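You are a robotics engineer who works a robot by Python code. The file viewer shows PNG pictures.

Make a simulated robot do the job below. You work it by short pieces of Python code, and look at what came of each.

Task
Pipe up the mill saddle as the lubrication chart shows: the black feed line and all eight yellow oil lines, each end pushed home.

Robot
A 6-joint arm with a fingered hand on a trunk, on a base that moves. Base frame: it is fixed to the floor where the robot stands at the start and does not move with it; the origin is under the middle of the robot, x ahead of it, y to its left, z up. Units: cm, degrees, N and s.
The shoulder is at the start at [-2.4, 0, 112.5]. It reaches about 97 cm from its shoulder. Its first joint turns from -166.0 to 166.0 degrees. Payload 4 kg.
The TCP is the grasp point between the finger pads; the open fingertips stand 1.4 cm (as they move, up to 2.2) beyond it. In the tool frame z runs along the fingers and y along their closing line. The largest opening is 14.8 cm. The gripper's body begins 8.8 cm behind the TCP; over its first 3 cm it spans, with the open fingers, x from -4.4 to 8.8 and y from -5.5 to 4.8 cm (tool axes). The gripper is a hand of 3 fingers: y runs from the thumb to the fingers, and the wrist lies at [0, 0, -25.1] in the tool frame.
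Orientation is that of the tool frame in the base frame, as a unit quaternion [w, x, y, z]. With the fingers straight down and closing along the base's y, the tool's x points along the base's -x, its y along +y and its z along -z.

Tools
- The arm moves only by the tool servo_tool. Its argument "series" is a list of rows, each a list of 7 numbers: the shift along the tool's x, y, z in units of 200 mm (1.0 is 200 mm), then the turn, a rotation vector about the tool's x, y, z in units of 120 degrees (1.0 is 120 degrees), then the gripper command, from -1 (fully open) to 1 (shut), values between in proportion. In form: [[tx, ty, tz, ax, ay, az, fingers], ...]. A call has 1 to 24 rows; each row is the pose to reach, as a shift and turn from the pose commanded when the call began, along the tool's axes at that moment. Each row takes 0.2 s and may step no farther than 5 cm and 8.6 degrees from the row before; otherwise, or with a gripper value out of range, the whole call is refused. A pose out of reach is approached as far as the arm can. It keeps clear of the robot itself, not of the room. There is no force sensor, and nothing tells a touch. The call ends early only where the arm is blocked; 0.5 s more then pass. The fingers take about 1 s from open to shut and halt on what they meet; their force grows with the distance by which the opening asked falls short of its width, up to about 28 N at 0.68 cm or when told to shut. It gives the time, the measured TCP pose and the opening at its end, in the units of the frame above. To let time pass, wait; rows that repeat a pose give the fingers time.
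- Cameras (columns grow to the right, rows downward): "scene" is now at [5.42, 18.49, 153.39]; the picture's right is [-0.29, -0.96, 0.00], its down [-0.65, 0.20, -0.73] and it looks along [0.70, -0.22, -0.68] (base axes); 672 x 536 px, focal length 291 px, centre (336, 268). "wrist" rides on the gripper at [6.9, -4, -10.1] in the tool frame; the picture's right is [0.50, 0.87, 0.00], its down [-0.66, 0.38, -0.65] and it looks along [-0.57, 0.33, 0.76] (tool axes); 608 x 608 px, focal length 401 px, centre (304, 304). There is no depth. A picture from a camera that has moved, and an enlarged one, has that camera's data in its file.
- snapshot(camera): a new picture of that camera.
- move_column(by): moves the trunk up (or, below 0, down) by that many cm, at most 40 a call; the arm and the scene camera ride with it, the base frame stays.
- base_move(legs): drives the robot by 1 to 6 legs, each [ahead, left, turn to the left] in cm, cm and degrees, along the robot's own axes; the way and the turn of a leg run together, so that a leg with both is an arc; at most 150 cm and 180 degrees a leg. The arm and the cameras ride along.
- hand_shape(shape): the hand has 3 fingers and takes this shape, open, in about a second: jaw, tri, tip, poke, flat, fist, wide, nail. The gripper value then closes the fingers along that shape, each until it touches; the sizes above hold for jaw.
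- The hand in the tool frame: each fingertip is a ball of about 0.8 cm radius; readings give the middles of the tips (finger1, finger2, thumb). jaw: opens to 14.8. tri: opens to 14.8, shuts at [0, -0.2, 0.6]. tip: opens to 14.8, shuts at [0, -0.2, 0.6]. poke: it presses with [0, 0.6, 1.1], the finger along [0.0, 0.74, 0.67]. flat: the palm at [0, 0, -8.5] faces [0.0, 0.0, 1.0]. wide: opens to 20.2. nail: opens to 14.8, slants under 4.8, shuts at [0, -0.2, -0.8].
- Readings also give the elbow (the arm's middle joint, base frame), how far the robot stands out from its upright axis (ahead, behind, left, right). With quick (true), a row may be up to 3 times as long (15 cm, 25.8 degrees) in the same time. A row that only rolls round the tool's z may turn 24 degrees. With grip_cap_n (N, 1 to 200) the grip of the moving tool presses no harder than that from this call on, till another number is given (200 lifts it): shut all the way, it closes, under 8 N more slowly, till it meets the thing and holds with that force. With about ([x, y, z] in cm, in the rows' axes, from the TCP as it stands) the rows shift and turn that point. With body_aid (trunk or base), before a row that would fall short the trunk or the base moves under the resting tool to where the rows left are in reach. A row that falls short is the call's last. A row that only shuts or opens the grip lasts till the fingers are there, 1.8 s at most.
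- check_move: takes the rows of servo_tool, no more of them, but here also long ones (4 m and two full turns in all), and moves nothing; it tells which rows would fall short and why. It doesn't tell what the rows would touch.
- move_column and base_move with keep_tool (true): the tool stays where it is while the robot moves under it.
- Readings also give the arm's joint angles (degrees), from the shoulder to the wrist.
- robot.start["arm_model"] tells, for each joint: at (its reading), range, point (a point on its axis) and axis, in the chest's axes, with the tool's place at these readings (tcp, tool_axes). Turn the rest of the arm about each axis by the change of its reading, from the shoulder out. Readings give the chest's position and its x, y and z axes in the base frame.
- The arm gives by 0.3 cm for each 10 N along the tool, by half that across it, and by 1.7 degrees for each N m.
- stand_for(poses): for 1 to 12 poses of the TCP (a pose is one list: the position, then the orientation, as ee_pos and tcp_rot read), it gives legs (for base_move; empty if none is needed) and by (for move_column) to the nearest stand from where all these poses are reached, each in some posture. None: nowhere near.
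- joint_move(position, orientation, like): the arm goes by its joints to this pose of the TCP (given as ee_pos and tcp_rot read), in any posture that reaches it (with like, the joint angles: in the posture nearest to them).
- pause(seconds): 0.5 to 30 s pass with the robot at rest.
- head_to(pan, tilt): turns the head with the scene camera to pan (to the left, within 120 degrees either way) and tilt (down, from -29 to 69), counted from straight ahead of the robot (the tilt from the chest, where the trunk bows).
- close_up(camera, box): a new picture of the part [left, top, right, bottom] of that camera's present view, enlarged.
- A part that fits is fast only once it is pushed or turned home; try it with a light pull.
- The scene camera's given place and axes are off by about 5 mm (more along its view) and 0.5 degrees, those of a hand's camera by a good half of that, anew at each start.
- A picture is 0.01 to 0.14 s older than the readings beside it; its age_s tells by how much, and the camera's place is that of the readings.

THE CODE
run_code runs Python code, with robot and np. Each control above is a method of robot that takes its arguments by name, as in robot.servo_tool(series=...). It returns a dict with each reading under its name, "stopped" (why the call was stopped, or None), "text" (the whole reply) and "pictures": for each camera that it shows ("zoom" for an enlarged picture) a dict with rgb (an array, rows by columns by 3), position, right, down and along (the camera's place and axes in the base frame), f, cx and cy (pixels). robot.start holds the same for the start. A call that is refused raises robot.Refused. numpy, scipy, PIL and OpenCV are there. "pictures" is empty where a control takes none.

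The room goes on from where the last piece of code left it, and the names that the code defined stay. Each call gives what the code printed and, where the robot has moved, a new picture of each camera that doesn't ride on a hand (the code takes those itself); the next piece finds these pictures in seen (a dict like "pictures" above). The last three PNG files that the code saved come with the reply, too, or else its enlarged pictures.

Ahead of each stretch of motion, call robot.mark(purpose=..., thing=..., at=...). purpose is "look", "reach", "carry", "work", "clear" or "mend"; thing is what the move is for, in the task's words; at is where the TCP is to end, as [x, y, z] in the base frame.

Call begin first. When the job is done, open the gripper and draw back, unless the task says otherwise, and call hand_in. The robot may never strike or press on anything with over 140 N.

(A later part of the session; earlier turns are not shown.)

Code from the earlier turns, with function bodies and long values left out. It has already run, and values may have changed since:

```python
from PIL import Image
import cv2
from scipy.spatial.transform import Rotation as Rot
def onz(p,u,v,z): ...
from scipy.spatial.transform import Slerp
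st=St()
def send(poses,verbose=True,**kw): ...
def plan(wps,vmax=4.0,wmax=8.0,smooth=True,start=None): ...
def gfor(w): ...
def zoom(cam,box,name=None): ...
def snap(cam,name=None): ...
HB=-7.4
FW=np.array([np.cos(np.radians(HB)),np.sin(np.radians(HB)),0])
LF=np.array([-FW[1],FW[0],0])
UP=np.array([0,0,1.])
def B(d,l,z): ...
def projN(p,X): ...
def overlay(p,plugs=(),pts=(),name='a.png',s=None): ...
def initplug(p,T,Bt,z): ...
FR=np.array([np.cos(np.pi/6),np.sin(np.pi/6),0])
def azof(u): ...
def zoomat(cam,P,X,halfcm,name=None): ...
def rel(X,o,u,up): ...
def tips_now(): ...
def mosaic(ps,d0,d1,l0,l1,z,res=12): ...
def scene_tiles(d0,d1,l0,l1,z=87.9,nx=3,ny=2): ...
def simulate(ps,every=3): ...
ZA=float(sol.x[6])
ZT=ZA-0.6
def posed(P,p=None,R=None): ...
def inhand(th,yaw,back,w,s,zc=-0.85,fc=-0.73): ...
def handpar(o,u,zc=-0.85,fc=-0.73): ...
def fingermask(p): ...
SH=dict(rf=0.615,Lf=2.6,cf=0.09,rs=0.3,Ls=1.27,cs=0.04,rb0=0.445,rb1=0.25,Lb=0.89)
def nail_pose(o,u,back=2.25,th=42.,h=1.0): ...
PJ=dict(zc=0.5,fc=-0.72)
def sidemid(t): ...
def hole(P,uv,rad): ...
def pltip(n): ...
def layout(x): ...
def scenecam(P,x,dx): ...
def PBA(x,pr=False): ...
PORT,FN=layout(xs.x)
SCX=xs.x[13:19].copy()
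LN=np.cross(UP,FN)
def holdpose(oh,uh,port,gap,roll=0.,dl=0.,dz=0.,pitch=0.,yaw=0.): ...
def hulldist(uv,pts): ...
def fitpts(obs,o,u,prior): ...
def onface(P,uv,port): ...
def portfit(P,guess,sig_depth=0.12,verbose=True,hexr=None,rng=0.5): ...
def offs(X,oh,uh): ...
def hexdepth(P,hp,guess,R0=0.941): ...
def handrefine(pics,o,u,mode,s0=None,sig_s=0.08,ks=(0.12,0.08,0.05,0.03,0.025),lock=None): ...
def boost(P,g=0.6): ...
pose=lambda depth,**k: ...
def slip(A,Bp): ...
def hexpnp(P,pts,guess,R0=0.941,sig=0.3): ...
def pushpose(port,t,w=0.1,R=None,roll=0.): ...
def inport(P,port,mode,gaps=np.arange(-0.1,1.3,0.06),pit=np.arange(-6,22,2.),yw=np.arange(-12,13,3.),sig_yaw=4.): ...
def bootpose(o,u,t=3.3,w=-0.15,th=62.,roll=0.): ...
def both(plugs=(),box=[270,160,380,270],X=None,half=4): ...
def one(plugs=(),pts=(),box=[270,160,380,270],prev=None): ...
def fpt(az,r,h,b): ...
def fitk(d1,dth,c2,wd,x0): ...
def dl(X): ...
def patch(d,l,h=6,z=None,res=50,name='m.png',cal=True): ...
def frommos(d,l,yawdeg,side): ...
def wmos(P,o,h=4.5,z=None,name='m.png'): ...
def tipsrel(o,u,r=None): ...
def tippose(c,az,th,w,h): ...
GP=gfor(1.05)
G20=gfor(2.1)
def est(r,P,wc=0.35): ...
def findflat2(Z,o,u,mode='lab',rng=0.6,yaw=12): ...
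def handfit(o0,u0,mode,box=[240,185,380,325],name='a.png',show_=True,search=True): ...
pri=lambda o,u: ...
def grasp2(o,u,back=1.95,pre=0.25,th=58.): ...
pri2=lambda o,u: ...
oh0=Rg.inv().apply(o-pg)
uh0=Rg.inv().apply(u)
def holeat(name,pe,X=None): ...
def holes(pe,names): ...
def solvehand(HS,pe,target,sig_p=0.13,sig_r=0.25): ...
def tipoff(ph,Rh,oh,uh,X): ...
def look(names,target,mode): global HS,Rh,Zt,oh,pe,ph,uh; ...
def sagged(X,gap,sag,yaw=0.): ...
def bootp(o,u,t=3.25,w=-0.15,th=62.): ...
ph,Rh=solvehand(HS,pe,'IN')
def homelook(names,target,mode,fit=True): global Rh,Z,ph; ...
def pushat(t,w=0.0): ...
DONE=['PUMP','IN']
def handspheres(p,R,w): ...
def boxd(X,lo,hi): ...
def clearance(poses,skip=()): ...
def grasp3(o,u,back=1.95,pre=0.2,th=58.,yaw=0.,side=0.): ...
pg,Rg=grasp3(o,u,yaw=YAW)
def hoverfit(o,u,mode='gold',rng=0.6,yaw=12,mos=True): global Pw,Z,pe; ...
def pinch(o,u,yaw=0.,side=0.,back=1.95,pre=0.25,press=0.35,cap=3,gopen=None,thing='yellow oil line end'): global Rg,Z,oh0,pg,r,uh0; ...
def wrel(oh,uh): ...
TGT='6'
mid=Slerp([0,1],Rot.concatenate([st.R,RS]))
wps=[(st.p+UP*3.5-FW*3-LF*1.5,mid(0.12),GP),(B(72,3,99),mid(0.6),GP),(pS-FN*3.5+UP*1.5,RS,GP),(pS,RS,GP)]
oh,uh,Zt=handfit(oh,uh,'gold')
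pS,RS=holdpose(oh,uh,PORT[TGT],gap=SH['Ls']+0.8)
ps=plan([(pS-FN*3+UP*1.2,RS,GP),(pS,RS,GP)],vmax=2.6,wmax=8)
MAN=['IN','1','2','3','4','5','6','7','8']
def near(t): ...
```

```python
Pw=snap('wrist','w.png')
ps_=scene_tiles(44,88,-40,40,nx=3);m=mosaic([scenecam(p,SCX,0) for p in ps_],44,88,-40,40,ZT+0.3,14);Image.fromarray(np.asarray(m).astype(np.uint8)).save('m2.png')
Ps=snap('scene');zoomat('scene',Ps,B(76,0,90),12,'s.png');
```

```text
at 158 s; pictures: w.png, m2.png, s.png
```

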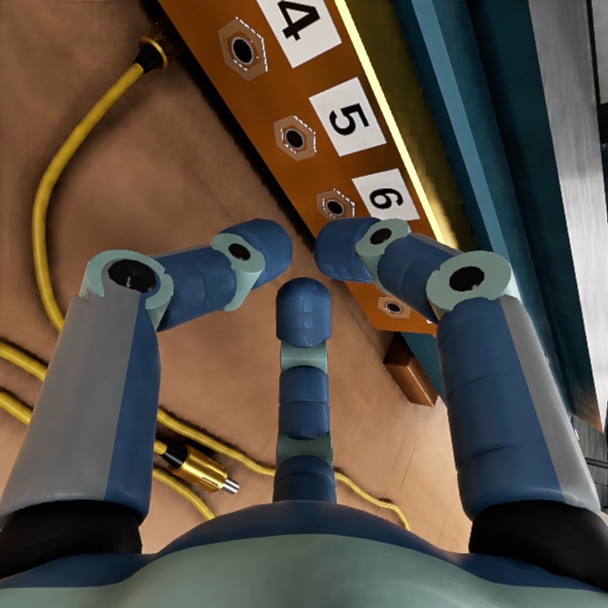

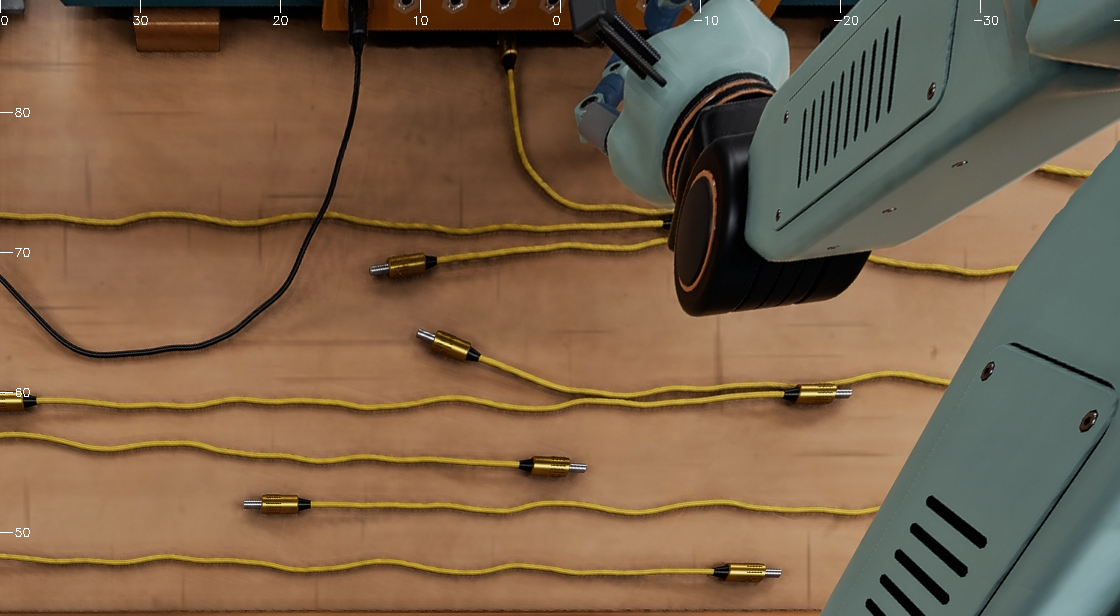

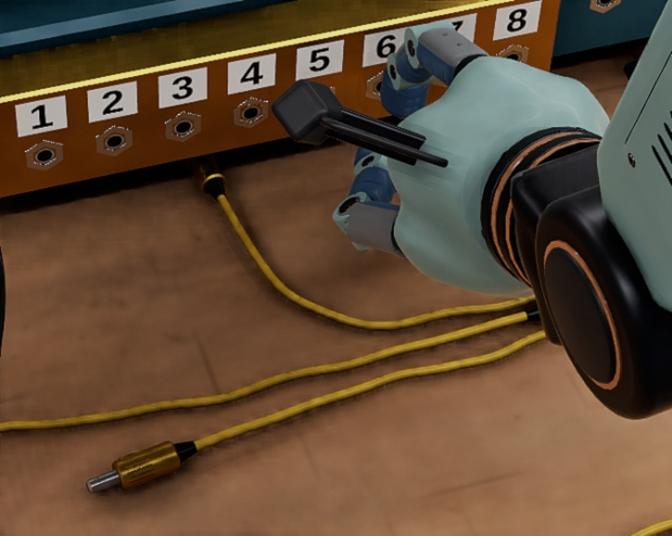

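```python
names=['WN0','WN1','ZN1','WN2','ZN','SZ','WN','Z9','Z10']
ims=[]
for n in names:
    im=cv2.resize(np.asarray(globals()[n]['rgb']).astype(np.uint8),(500,500));cv2.putText(im,n,(5,25),0,0.8,(255,255,0),2);ims.append(im)
Image.fromarray(np.vstack([np.hstack(ims[i:i+3]) for i in(0,3,6)])).save('a.png')
```

```text
at 158 s; pictures: a.png
```

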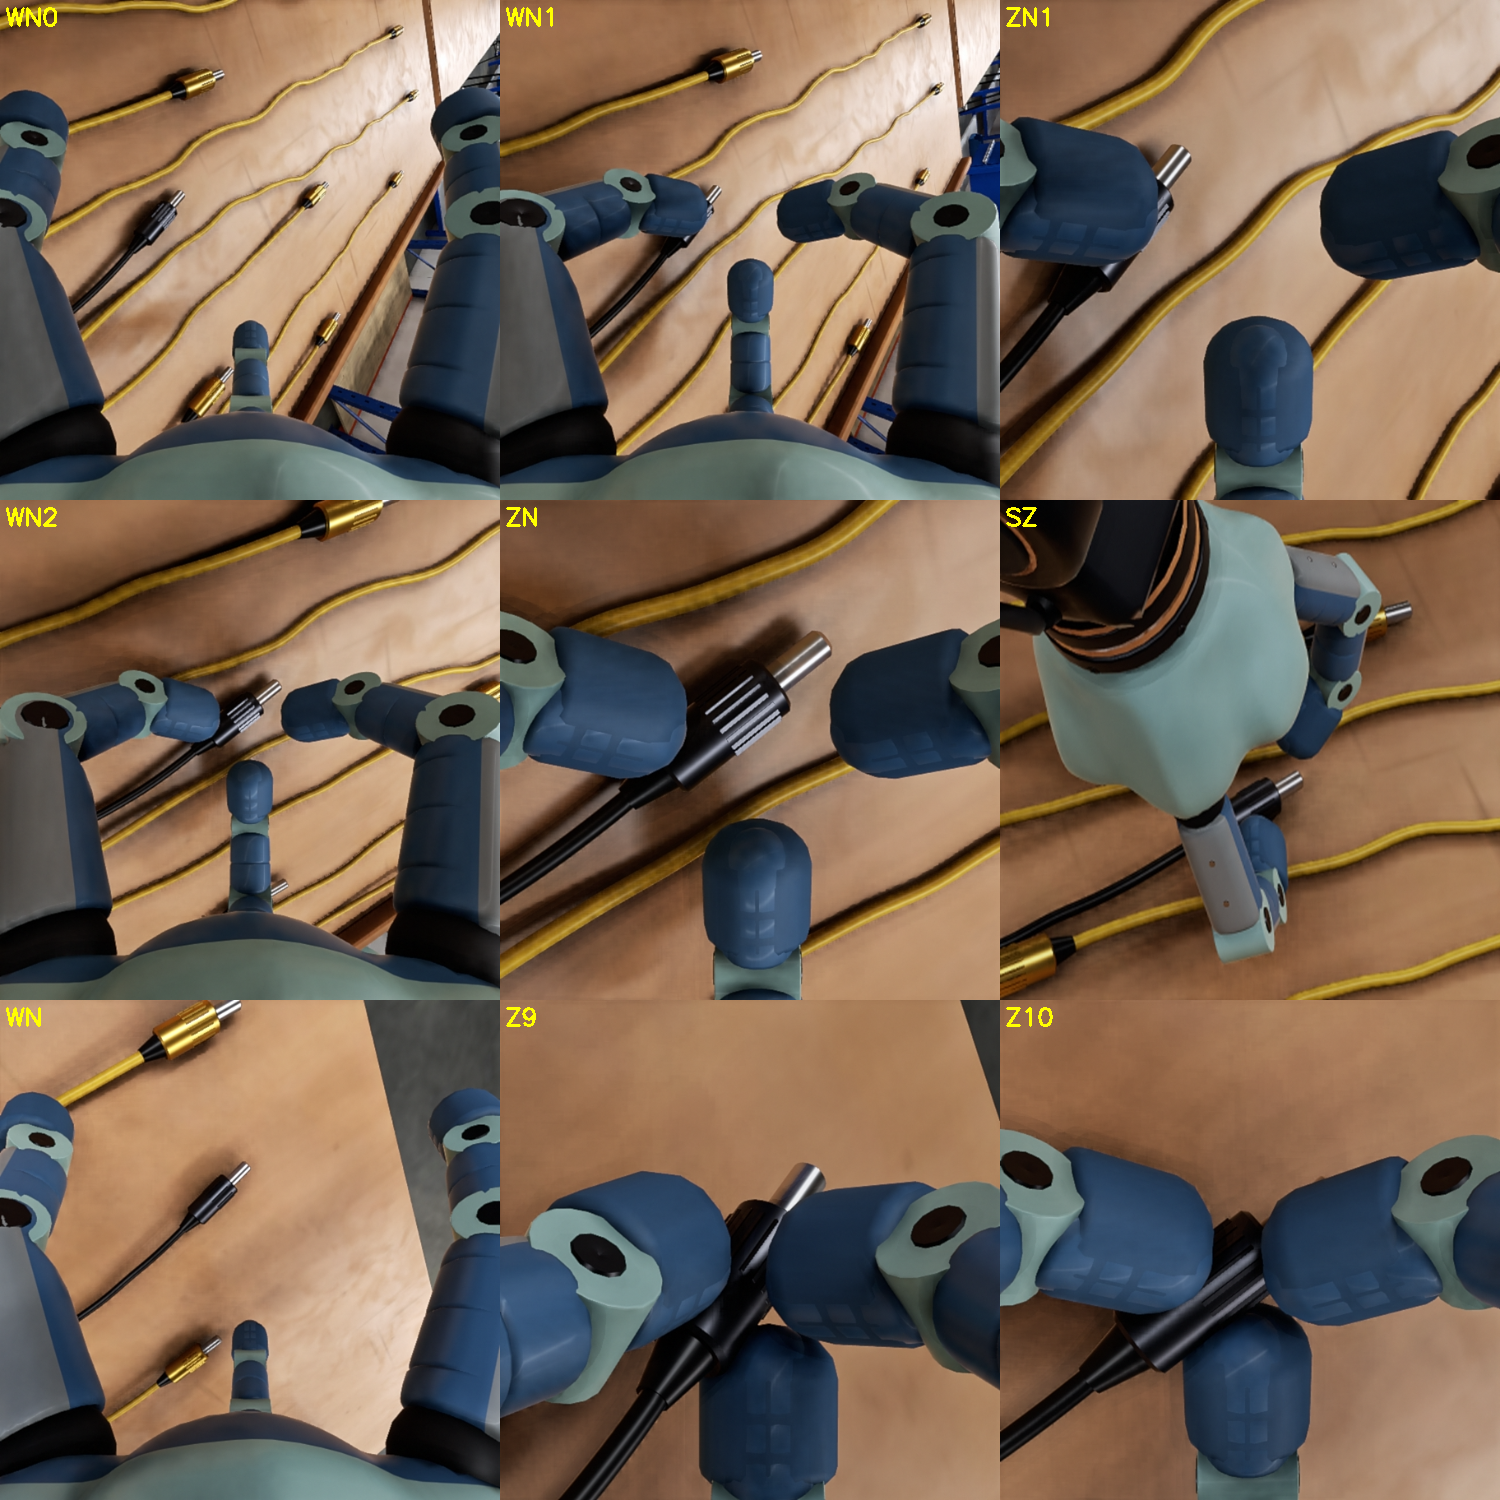

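```python
Pp=posed(Pw,ph,Rh)
m=mosaic([Pp],68,88,-10,10,ZT+0.23,40);Image.fromarray(np.asarray(m).astype(np.uint8)).save('m.png')
for uv in[(137,70),(110,95),(80,128),(55,165),(42,205),(41,260),(52,315)]: print(dl(onz(Pp,*uv,ZT+0.3)).round(2))
Z=posed(zoom('wrist',[100,0,220,120],'z.png'),ph,Rh)
```

```text
[82.67  3.75 88.34]
[80.97  3.64 88.34]
[79.12  3.41 88.34]
[77.46  3.01 88.34]
[76.12  2.37 88.34]
[74.7   1.17 88.34]
[73.49 -0.3  88.34]
at 158 s; pictures: m.png, z.png
```

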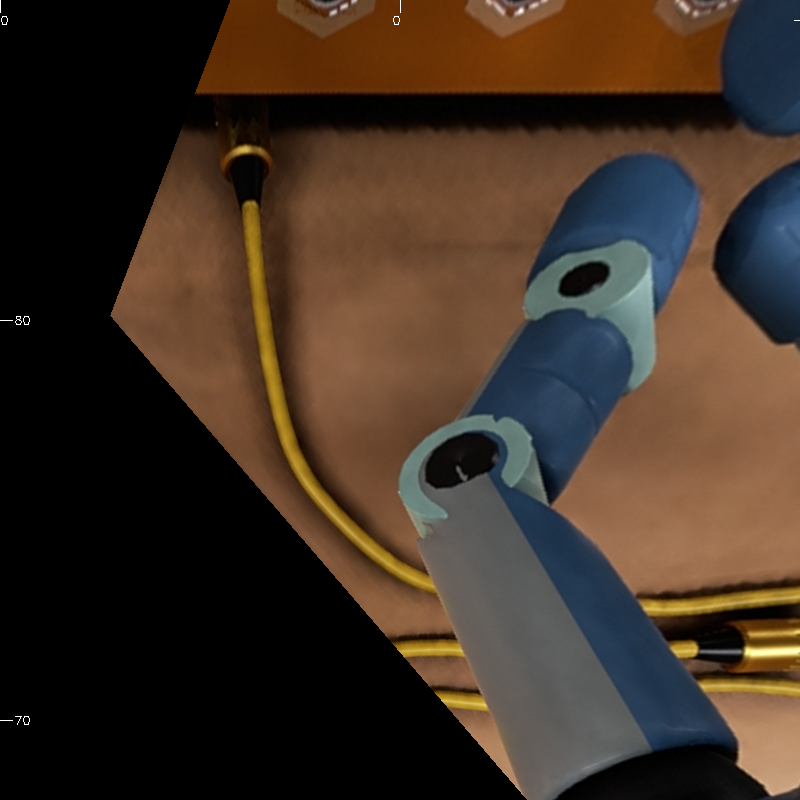

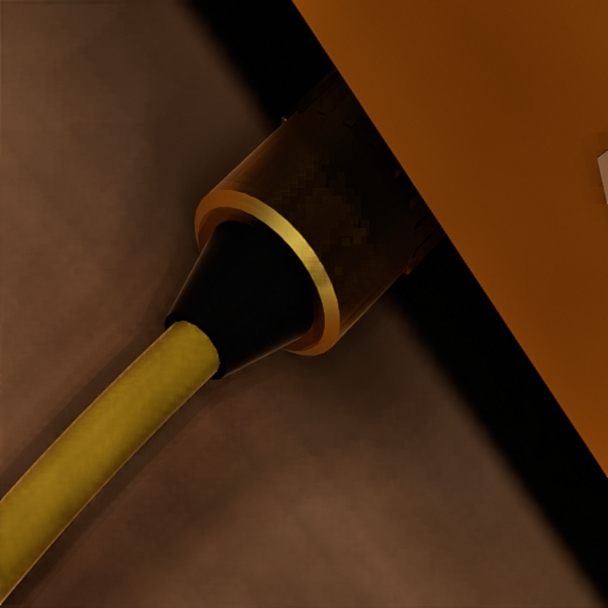

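```python
G18=gfor(1.8);G03=gfor(0.3)
def cordpose(d,l,azb,h=0.0,th=45.): 
    p_,R_,_=tippose(B(d,l,0),HB+azb,th,0.6,h);return p_-np.array([0,0.15,0]),R_
c0=cordpose(80.1,3.5,6)
wps=[(st.p-FW*1.5+LF*3-UP*0.5,Slerp([0,1],Rot.concatenate([st.R,c0[1]]))(0.4),G18),(c0[0]+UP*2.5-FW*1.0,c0[1],G18),(c0[0]+UP*0.9,c0[1],G18)]
ps=plan(wps,vmax=2.5,wmax=7,start=(st.p,st.R,G18));clearance(ps);simulate(ps,0)
robot.mark(purpose='mend',thing='hose of the dropped yellow end',at=c0[0].tolist())
r=send(ps,grip_cap_n=200)
Pw=snap('wrist');pe=est(r,Pw);Pp=posed(Pw,pe);print(pe-st.p)
t=tips_now();overlay(Pp,pts=[B(80.1,3.5,ZT+0.4),B(78,3.1,ZT+0.4)],name='w.png');print([dl(x).round(2) for x in pe+st.R.apply(t)])
```

```text
clear {'manifold': (0.12, 5, 1), 'saddle': (2.78, 5, 0)}
rows 6 max joint step 5.6
t 159.7 pos [79.84, -6.82, 90.58] w 1.91 tips [[1.48, 0.74, 0.5], [-1.44, 0.88, 0.67], [-0.02, -1.67, 0.65]] j [3.0, 35.1, 0.0, 110.8, -19.1, -19.4, 72.5] stop None
  err [-0.02  0.18  0.04] [ 0.12 -0.07 -0.09]
[-0.04  0.07  0.06]
[array([81.48,  3.59, 91.36]), array([79.97,  1.99, 89.56]), array([79.7 ,  4.87, 89.56])]
at 160 s; pictures: scene, w.png
```

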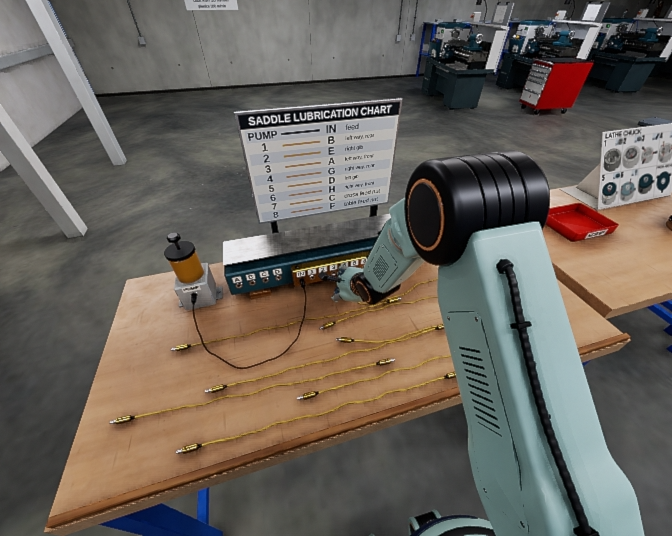

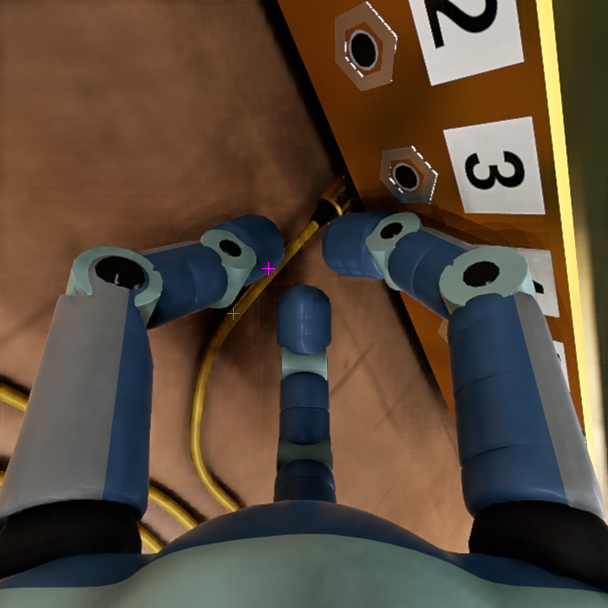

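```python
c0=cordpose(80.0,3.55,6)
path=[cordpose(79.2,3.42,9),cordpose(77.9,3.1,14),cordpose(76.4,2.45,21),cordpose(75.0,1.45,27),cordpose(74.2,0.75,30)]
robot.mark(purpose='mend',thing='hose of the dropped yellow end',at=path[-1][0].tolist())
r=send([(c0[0]+UP*0.2,c0[1],G18),(c0[0],c0[1],G03),(c0[0],c0[1],G03),(c0[0],c0[1],G03)],grip_cap_n=8,verbose=False)
print(tips_now())
r=send([(p_+UP*0.05,R_,G03) for p_,R_ in path])
Pw=snap('wrist','w.png')
```

```text
[[ 0.58  0.39  0.48]
 [-0.92  0.47  0.49]
 [-0.08 -0.89  0.53]]
t 162.7 pos [73.31, -8.85, 89.66] w 0.46 tips [[0.61, 0.38, 0.54], [-0.75, 0.51, 0.52], [-0.08, -0.9, 0.5]] j [15.6, 34.7, 0.0, 115.5, -68.7, -34.0, 91.2] stop None
  err [-0.35  0.12 -0.03] [-0.11 -0.18 -0.26]
at 163 s; pictures: scene, w.png
```

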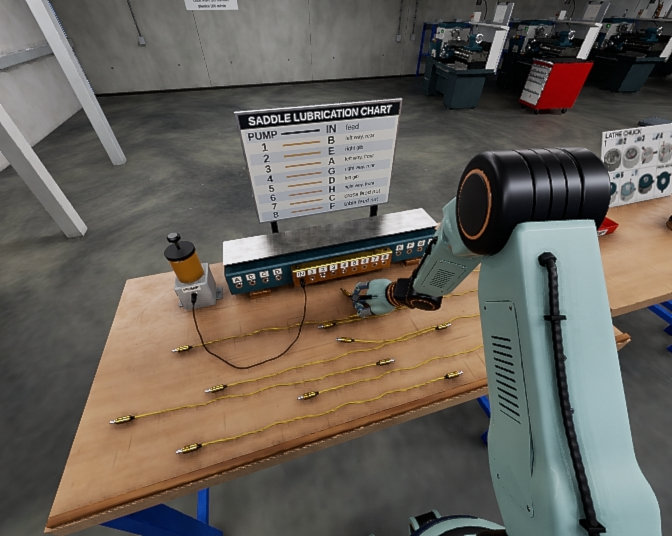

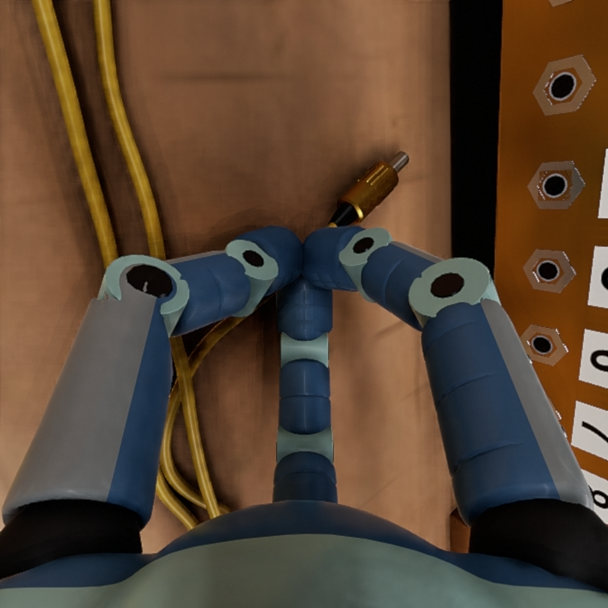

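```python
pe=est(r,Pw);Z=posed(zoom('wrist',[310,130,430,250],None),pe)
Pp=posed(Pw,pe);o,u=initplug(Pp,(404,156),(335,222),ZA);o,u=findflat2(Z,o,u,'gold',0.3,8);print(dl(o),azof(u))
pg,Rg=grasp3(o,u,th=55)
robot.mark(purpose='reach',thing='yellow oil line for 4-G, left end',at=(pg+UP*1.1).tolist())
ps=[(st.p+UP*0.3,st.R,G20)]+plan([(st.p+UP*1.4+u*0.5,st.R,G20),(pg+UP*1.2,Rg,G20)],vmax=1.6,wmax=5,start=(st.p+UP*0.3,st.R,G20));clearance(ps)
r=send(ps,grip_cap_n=200)
o,u=hoverfit(o,u,rng=0.9)
```

```text
len 4.607329251280424
good [113, 113, 101, 101, 90, 69, 41, 40, 39] score 0.342
[79.64  3.38 88.64] 18.45655437615791
clear {'manifold': (2.5, 5, 0)}
t 164.7 pos [77.33, -7.56, 90.82] w 2.11 tips [[1.55, 0.95, 0.59], [-1.61, 0.92, 0.56], [0.04, -1.91, 0.62]] j [13.3, 37.7, 0.0, 114.3, -52.3, -41.4, 81.2] stop None
  err [-0.2  -0.03  0.07] [-0.14  0.12 -0.23]
est-cmd [-0.12 -0.07  0.1 ]
good [69, 63, 40, 35, 31, 27, 26, 23, 23] score 0.276
[79.64  3.4  88.64] 12.5 moved [[ 0.    0.02 -0.  ]]
at 165 s; pictures: scene, a.png
```

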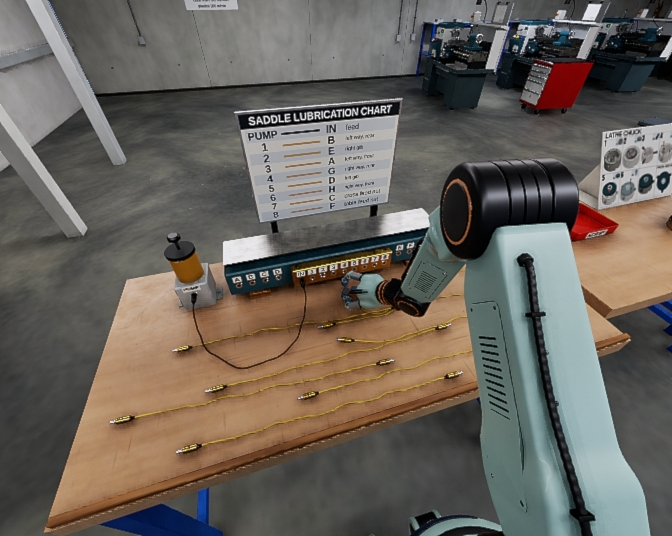

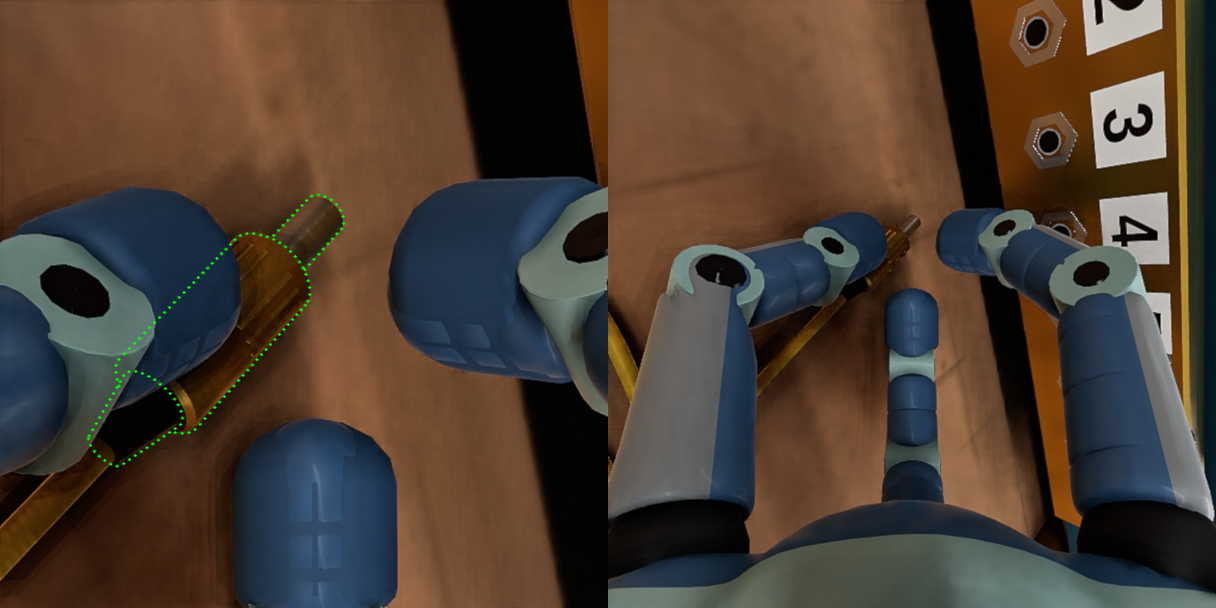

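```python
pinch(o,u,back=1.8,pre=0.25,press=0.12,cap=4,thing='yellow oil line for 4-G, left end')
```

```text
t 166.2 pos [77.55, -7.28, 89.64] w 1.5 tips [[0.83, 0.37, 0.33], [-1.13, 0.94, 0.49], [-0.02, -1.18, 0.39]] j [11.2, 40.1, 0.0, 116.6, -38.5, -45.9, 73.3] stop None
  err [-0.1  -0.04  0.34] [ 0.34 -0.13 -0.03]
lag [-0.04 -0.08  0.39] tips [[-1.17, 0.05, 1.64], [-1.79, -1.35, 0.34], [-1.88, 1.03, 0.34]] half 1.19
at 166 s; pictures: scene, a.png
```

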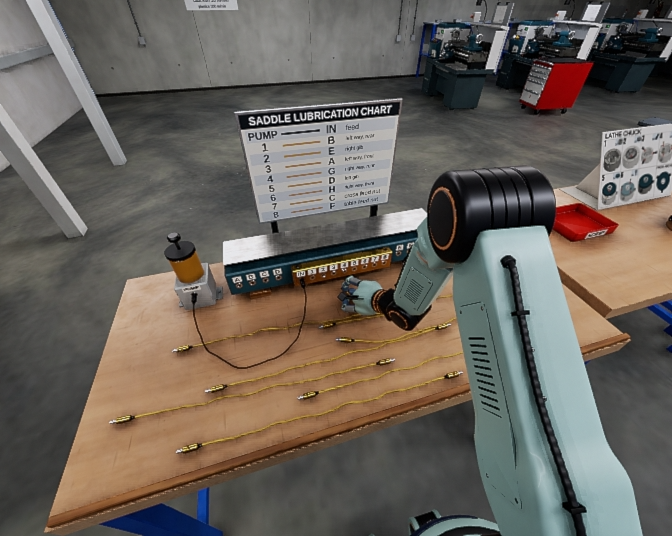

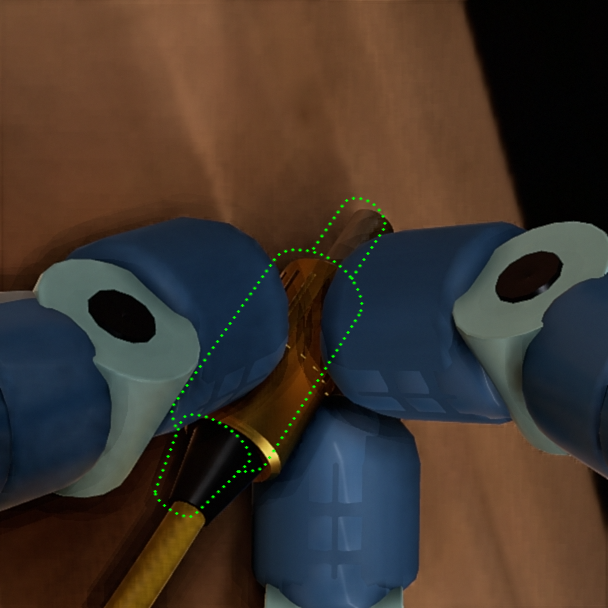

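```python
TGT='4'
oh,uh=inhand(58.5,1,1.8,0.32,0.02,**PJ)
pS,RS=holdpose(oh,uh,PORT[TGT],gap=SH['Ls']+0.8);pS=pS-np.array([0,0.15,0])
mid=Slerp([0,1],Rot.concatenate([st.R,RS]))
ps=[(pg+UP*0.4,Rg,GP)]+plan([(pg+UP*2.5-FW*0.2,mid(0.35),GP),(pS-FN*0.6-UP*0.4,RS,GP),(pS,RS,GP)],vmax=1.7,wmax=6,start=(pg+UP*0.4,Rg,GP));clearance(ps);print(len(ps))
robot.mark(purpose='carry',thing='yellow oil line for 4-G, left end to port 4',at=pS.tolist())
r=send(ps)
v=look(near(TGT),TGT,'gold');wrel(oh,uh);print('true-cmd',((ph-st.p)@np.c_[FN,LN,UP]).round(2))
```

```text
clear {'manifold': (1.94, 6, 0)}
7
t 168.1 pos [78.25, -7.99, 95.12] w 1.11 tips [[1.09, 0.62, 0.62], [-1.08, 0.77, 0.65], [-0.01, -1.37, 0.62]] j [3.2, 31.3, 0.0, 121.0, -5.6, -38.3, 62.9] stop None
  err [ 0.02 -0.1   0.11] [ 0.02  0.04 -0.07]
[('2', np.float64(1.02)), ('3', np.float64(1.02)), ('4', np.float64(1.02)), ('6', np.float64(1.03)), ('7', np.float64(1.03)), ('8', np.float64(1.02))]
dp [-0.12 -0.    0.01] dr [ 0.16 -0.01  0.06] res [-0.0, -0.1, 0.4, -0.3, -0.4, 0.5, -0.1, 0.2, 0.0, -0.0, 0.1, -0.2]
s0 -0.01 th,yaw,back,w,s [49.45  0.1   1.64  0.61 -0.  ] {'good': 23, 'spigot': 7, 'of': 29} [23, 23, 22, 21, 20, 9]
tip: depth -0.96 left -0.18 up 0.23 yaw 0.9 pitch 9.0
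tips rel plug [[-0.26, -0.08, 2.08], [-1.49, -1.2, 0.65], [-1.57, 1.21, 0.57]]
true-cmd [-0.08 -0.11  0.06]
at 168 s; pictures: scene, a.png
```

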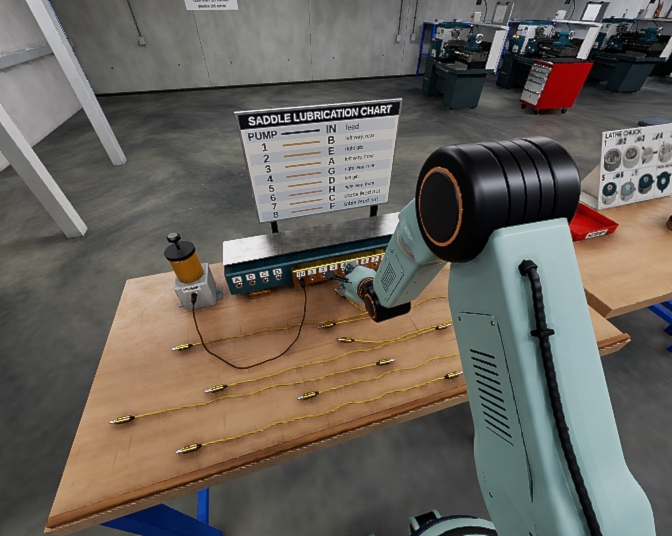

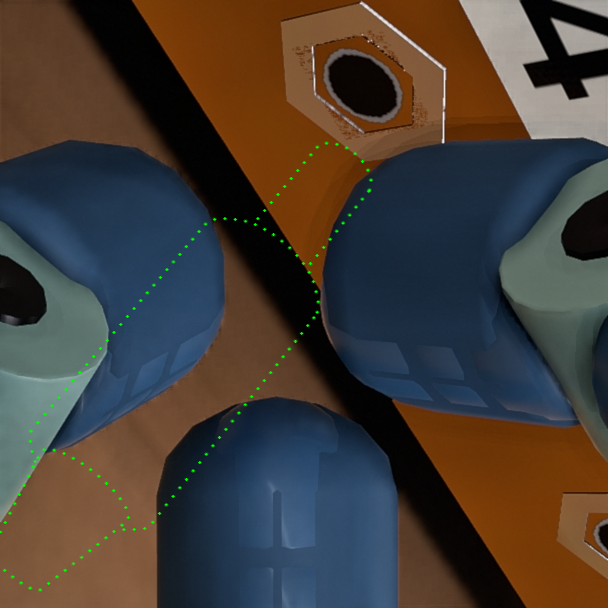

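```python
Pw=snap('wrist','w.png');Pp=posed(Pw,ph,Rh)
m=mosaic([Pp],66,86,-12,14,ZT+0.3,36);Image.fromarray(np.asarray(m).astype(np.uint8)).save('m.png')
ps_=scene_tiles(44,88,-40,40,nx=3);m=mosaic([scenecam(p,SCX,0) for p in ps_],44,88,-40,40,ZT+0.3,14);Image.fromarray(np.asarray(m).astype(np.uint8)).save('m2.png')
```

```text
at 168 s; pictures: w.png, m.png, m2.png
```

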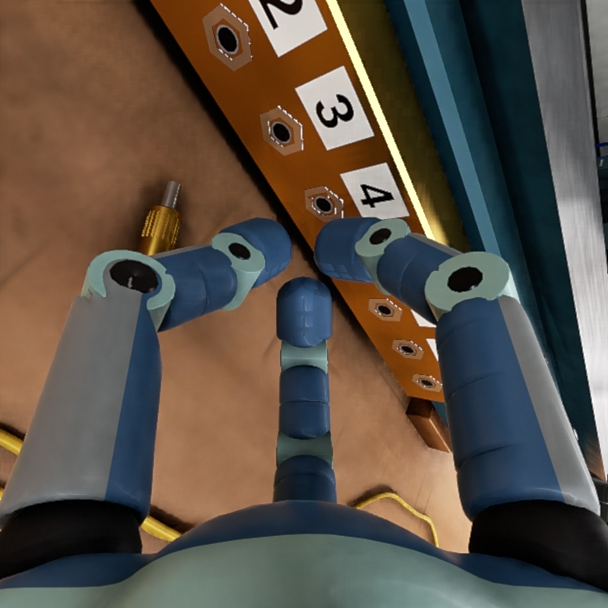

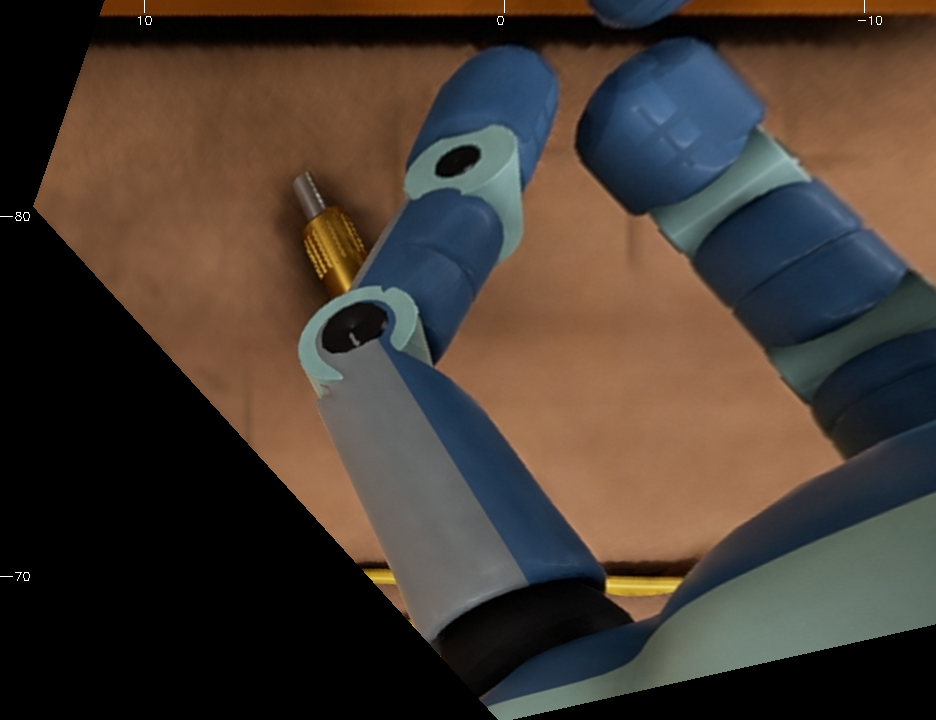

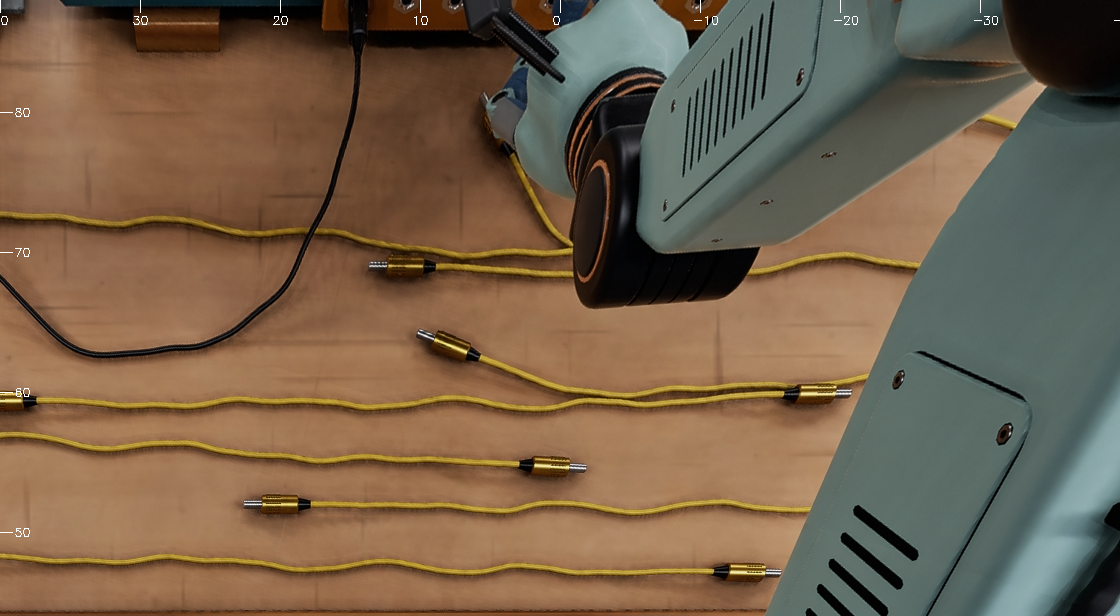

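```python
TH=52.
o,u=frommos(75,-47.3,-2,-1)
pg,Rg=grasp3(o,u,th=TH,pre=0.12)
mid=Slerp([0,1],Rot.concatenate([st.R,Rg]))
wps=[(st.p-FW*3+UP*3-LF*3,mid(0.1),G20),(B(71,-25,101),mid(0.7),G20),(pg+UP*5+LF*1,Rg,G20)]
ps=plan(wps,vmax=4.2,wmax=7.5);simulate(ps,5);clearance(ps)
```

```text
0 [  3.  29. 124.  -0. -38.  61.] 0.0 
5 [  7.  23. 123.  47. -34.  39.] 0.0 
10 [ 17.  33. 101.  92. -39.   9.] 0.0 
15 [ 26.  57.  58. 119. -52. -15.] 0.0 
rows 16 max joint step 11.2
clear {'manifold': (2.97, 0, 0)}
at 168 s; pictures: none, as the robot has not moved
```

```python
robot.mark(purpose='reach',thing='yellow oil line for 4-G, right end',at=(pg+UP*5).tolist())
r=send(ps,grip_cap_n=200)
Pw=snap('wrist','w.png');pe=est(r,Pw);Pp=posed(Pw,pe)
m=mosaic([Pp],62,84,-60,-34,ZT+0.4,36);Image.fromarray(np.asarray(m).astype(np.uint8)).save('m.png')
def benchmap(d0=44,d1=88,l0=-64,l1=66,res=10,name='m2.png'):
    ps_=scene_tiles(d0,d1,l0,l1,nx=4);m=mosaic([scenecam(p,SCX,0) for p in ps_],d0,d1,l0,l1,ZT+0.3,res);Image.fromarray(np.asarray(m).astype(np.uint8)).save(name)
benchmap()
```

```text
t 171.6 pos [68.38, -53.82, 94.56] w 2.09 tips [[1.57, 0.93, 0.59], [-1.59, 0.95, 0.59], [0.07, -1.91, 0.62]] j [25.9, 57.7, 0.0, 58.0, 119.5, -52.3, -15.5] stop None
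  err [-0.35 -0.16 -0.07] [ 0.03  0.14 -0.1 ]
at 172 s; pictures: scene, w.png, m.png, m2.png
```

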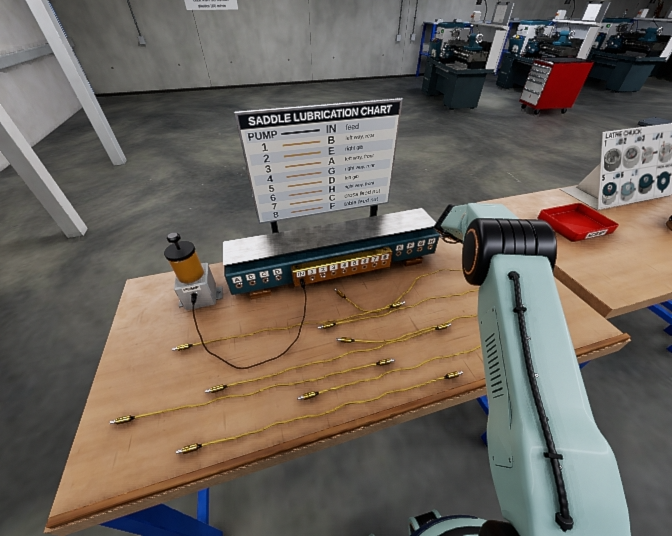

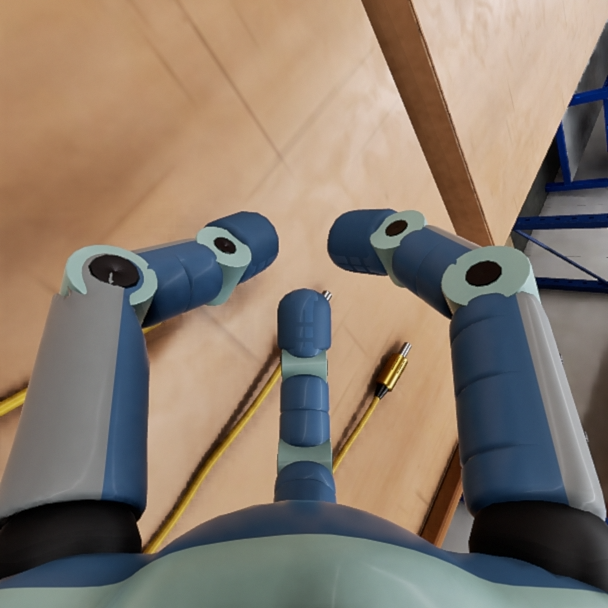

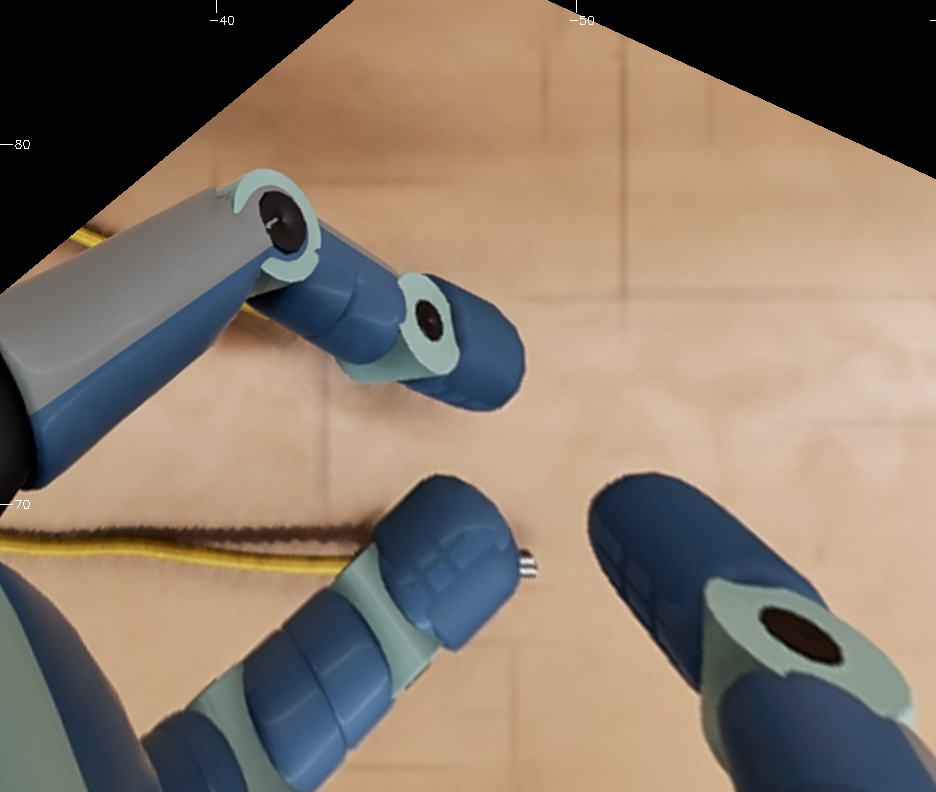

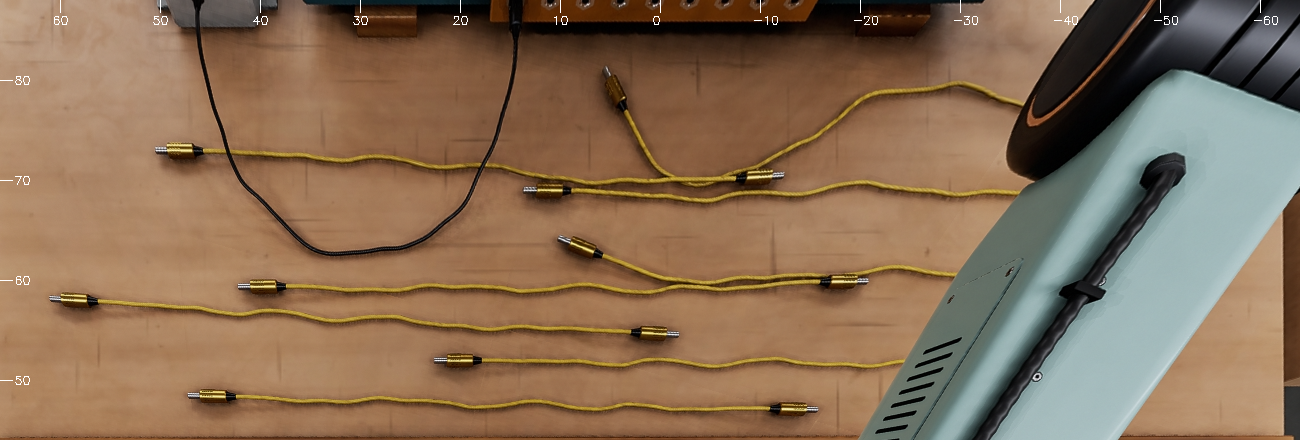

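```python
o,u=frommos(73.6,-45.6,-22,-1)
pg,Rg=grasp3(o,u,th=TH,pre=0.12)
ps=plan([(pg+UP*1.7,Rg,G20)],vmax=2,wmax=6);simulate(ps,0)
robot.mark(purpose='reach',thing='yellow oil line for 4-G, right end',at=(pg+UP*1.7).tolist())
r=send(ps)
o,u=hoverfit(o,u,rng=1.0,yaw=15)
```

```text
4 [ 24.  82.  12. 130. -82. -23.] 0.13 BAD
rows 5 max joint step 12.7
t 173.0 pos [67.73, -52.93, 91.41] w 2.09 tips [[1.57, 0.93, 0.59], [-1.59, 0.95, 0.59], [0.07, -1.91, 0.62]] j [24.3, 79.0, 0.0, 18.0, 130.2, -79.4, -20.8] stop None
  err [-0.34  0.08  0.08] [ 0.16 -0.08  0.48]
est-cmd [-0.19  0.03  0.02]
good [54, 53, 38, 38, 37, 36, 35, 24, 24] score 0.238
[ 73.79 -46.39  88.65] -115.2 moved [[0.66 0.47 0.  ]]
at 173 s; pictures: scene, a.png
```

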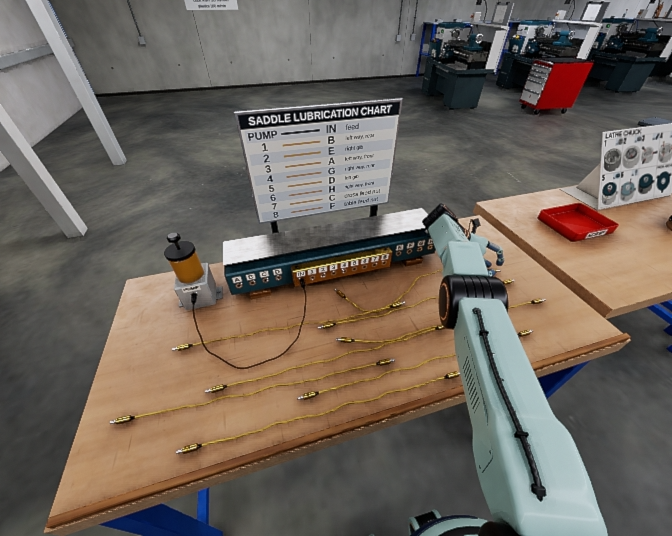

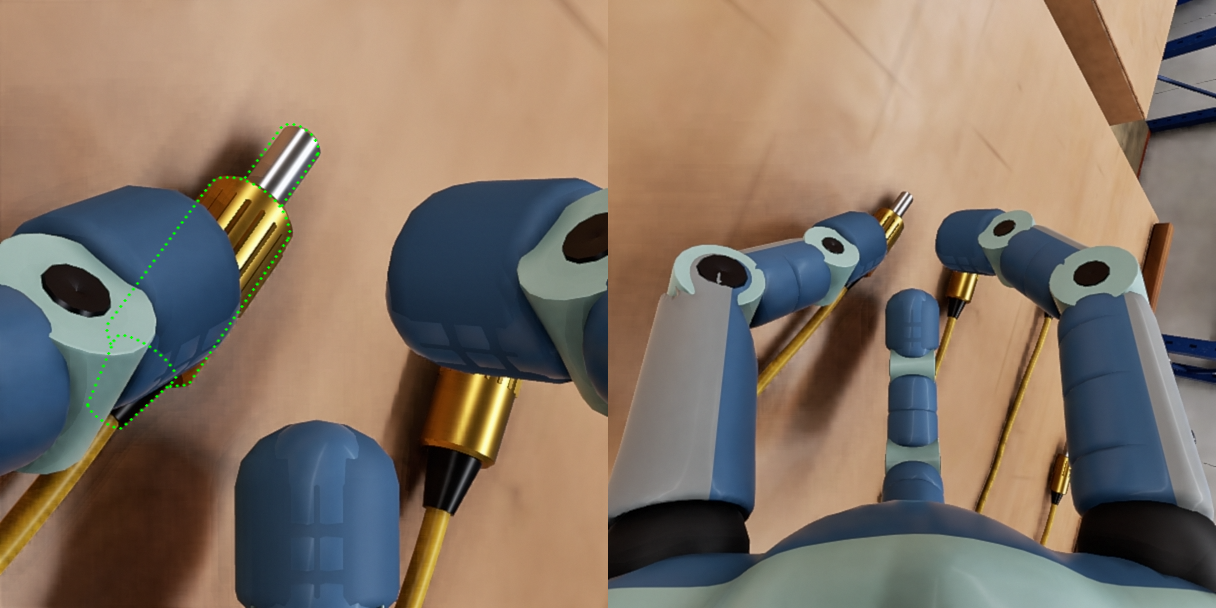

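```python
clearance([(st.p,st.R,st.g)])
for th,yaw in[(52,0),(48,0),(48,5),(45,5)]:
    pg,Rg=grasp3(o,u,th=th,pre=0.12,yaw=yaw);print(th,yaw,'wrist',dl(pg+Rg.apply([0,0,-25.1])).round(1));clearance([(pg,Rg,G20)]);simulate([(pg,Rg,G20)],1)
Ps=snap('scene');zoomat('scene',Ps,B(82,-30,98),16,'s.png');print(r['trunk travel left (down, up)'],r['chest position'])
```

```text
clear {'saddle': (-0.23, 0, 84)}
52 0 wrist [ 80.4 -25.7 105.1]
clear {'saddle': (-0.64, 0, 84)}
0 [ 25.  75.  29. 128. -72. -17.] 0.0 
rows 1 max joint step 10.7
48 0 wrist [ 80.1 -26.8 106.4]
clear {'saddle': (0.53, 0, 84)}
0 [ 26.  74.  29. 132. -71. -20.] 0.0 
rows 1 max joint step 10.5
48 5 wrist [ 78.5 -26.4 106.4]
clear {'saddle': (1.7, 0, 84)}
0 [ 26.  68.  41. 129. -63. -18.] 0.0 
rows 1 max joint step 23.3
45 5 wrist [ 78.3 -27.3 107.4]
clear {'saddle': (2.46, 0, 84)}
0 [ 27.  68.  40. 133. -62. -21.] 0.0 
rows 1 max joint step 22.4
[-27.5, 4.2] [12.86, 1.93, 112.98]
at 173 s; pictures: s.png
```

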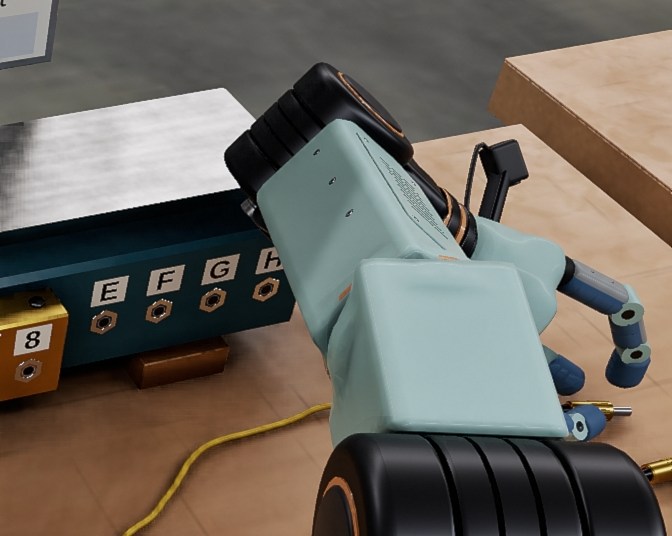

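```python
def hoseline(P,d,l,azb,half=1.5,wid=1.2,z=None,dark=False,show=True):
    """centre line of a lying hose near bench point d,l with bench heading azb"""
    z=z or ZT+0.23;c=B(d,l,z);a=Rot.from_euler('z',azb,degrees=True).apply(FW);n=np.cross(UP,a)
    ss=np.arange(-half,half+.01,0.1);ww=np.arange(-wid,wid+.001,0.02)
    X=c+ss[:,None,None]*a+ww[None,:,None]*n;uv=(projN(P,X)-0.5).astype(np.float32)
    im=cv2.remap(np.asarray(P['rgb']).astype(np.float32),uv[...,0],uv[...,1],cv2.INTER_LINEAR)
    fm=cv2.remap(fingermask(P).astype(np.float32),uv[...,0],uv[...,1],cv2.INTER_LINEAR)>0.2
    R_,G_,B_=im[...,0]+3,im[...,1]+3,im[...,2]+3
    f=(-np.log(R_+G_)) if dark else np.log(G_/B_)
    pts=[]
    for i,s in enumerate(ss):
        g=f[i];k=np.convolve(g,np.ones(19)/19,'same');k[:10]=k[-10:]=-9;j=int(k.argmax());bg=np.median(g);hi=k[j]
        if fm[i,max(0,j-20):j+20].any() or hi-bg<0.25: continue
        m=np.clip((g-bg)/(hi-bg)*2-0.4,0,1);m[:max(0,j-22)]=0;m[j+23:]=0
        pts.append((s,(m@ww)/m.sum(),m.sum()*0.02))
    pts=np.array(pts)
    if len(pts)<4: print('hose not found');return None
    co=np.polyfit(pts[:,0],pts[:,1],1);print('hose: n',len(pts),'range',pts[[0,-1],0].round(1),'off %.2f slope %.1f width %.2f rms %.3f'%(co[1],np.degrees(np.arctan(co[0])),np.median(pts[:,2]),np.std(np.polyval(co,pts[:,0])-pts[:,1])))
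    c=c+n*co[1];a=a+n*co[0];a/=np.linalg.norm(a);print('  at',dl(c).round(2),'az',round(azof(a),1));return c,a
Pn=posed(Pw,pe)
h1=hoseline(Pp,68.5,-40,-93);h2=hoseline(Pn,68.5,-41.5,-93,half=2)
```

```text
hose: n 31 range [-1.5  1.5] off -0.06 slope -5.8 width 0.46 rms 0.024
  at [ 68.44 -40.    88.27] az -106.2
hose: n 10 range [-0.3  2. ] off -0.58 slope 8.0 width 0.49 rms 0.061
  at [ 67.92 -41.47  88.27] az -92.4
at 173 s; pictures: none, as the robot has not moved
```

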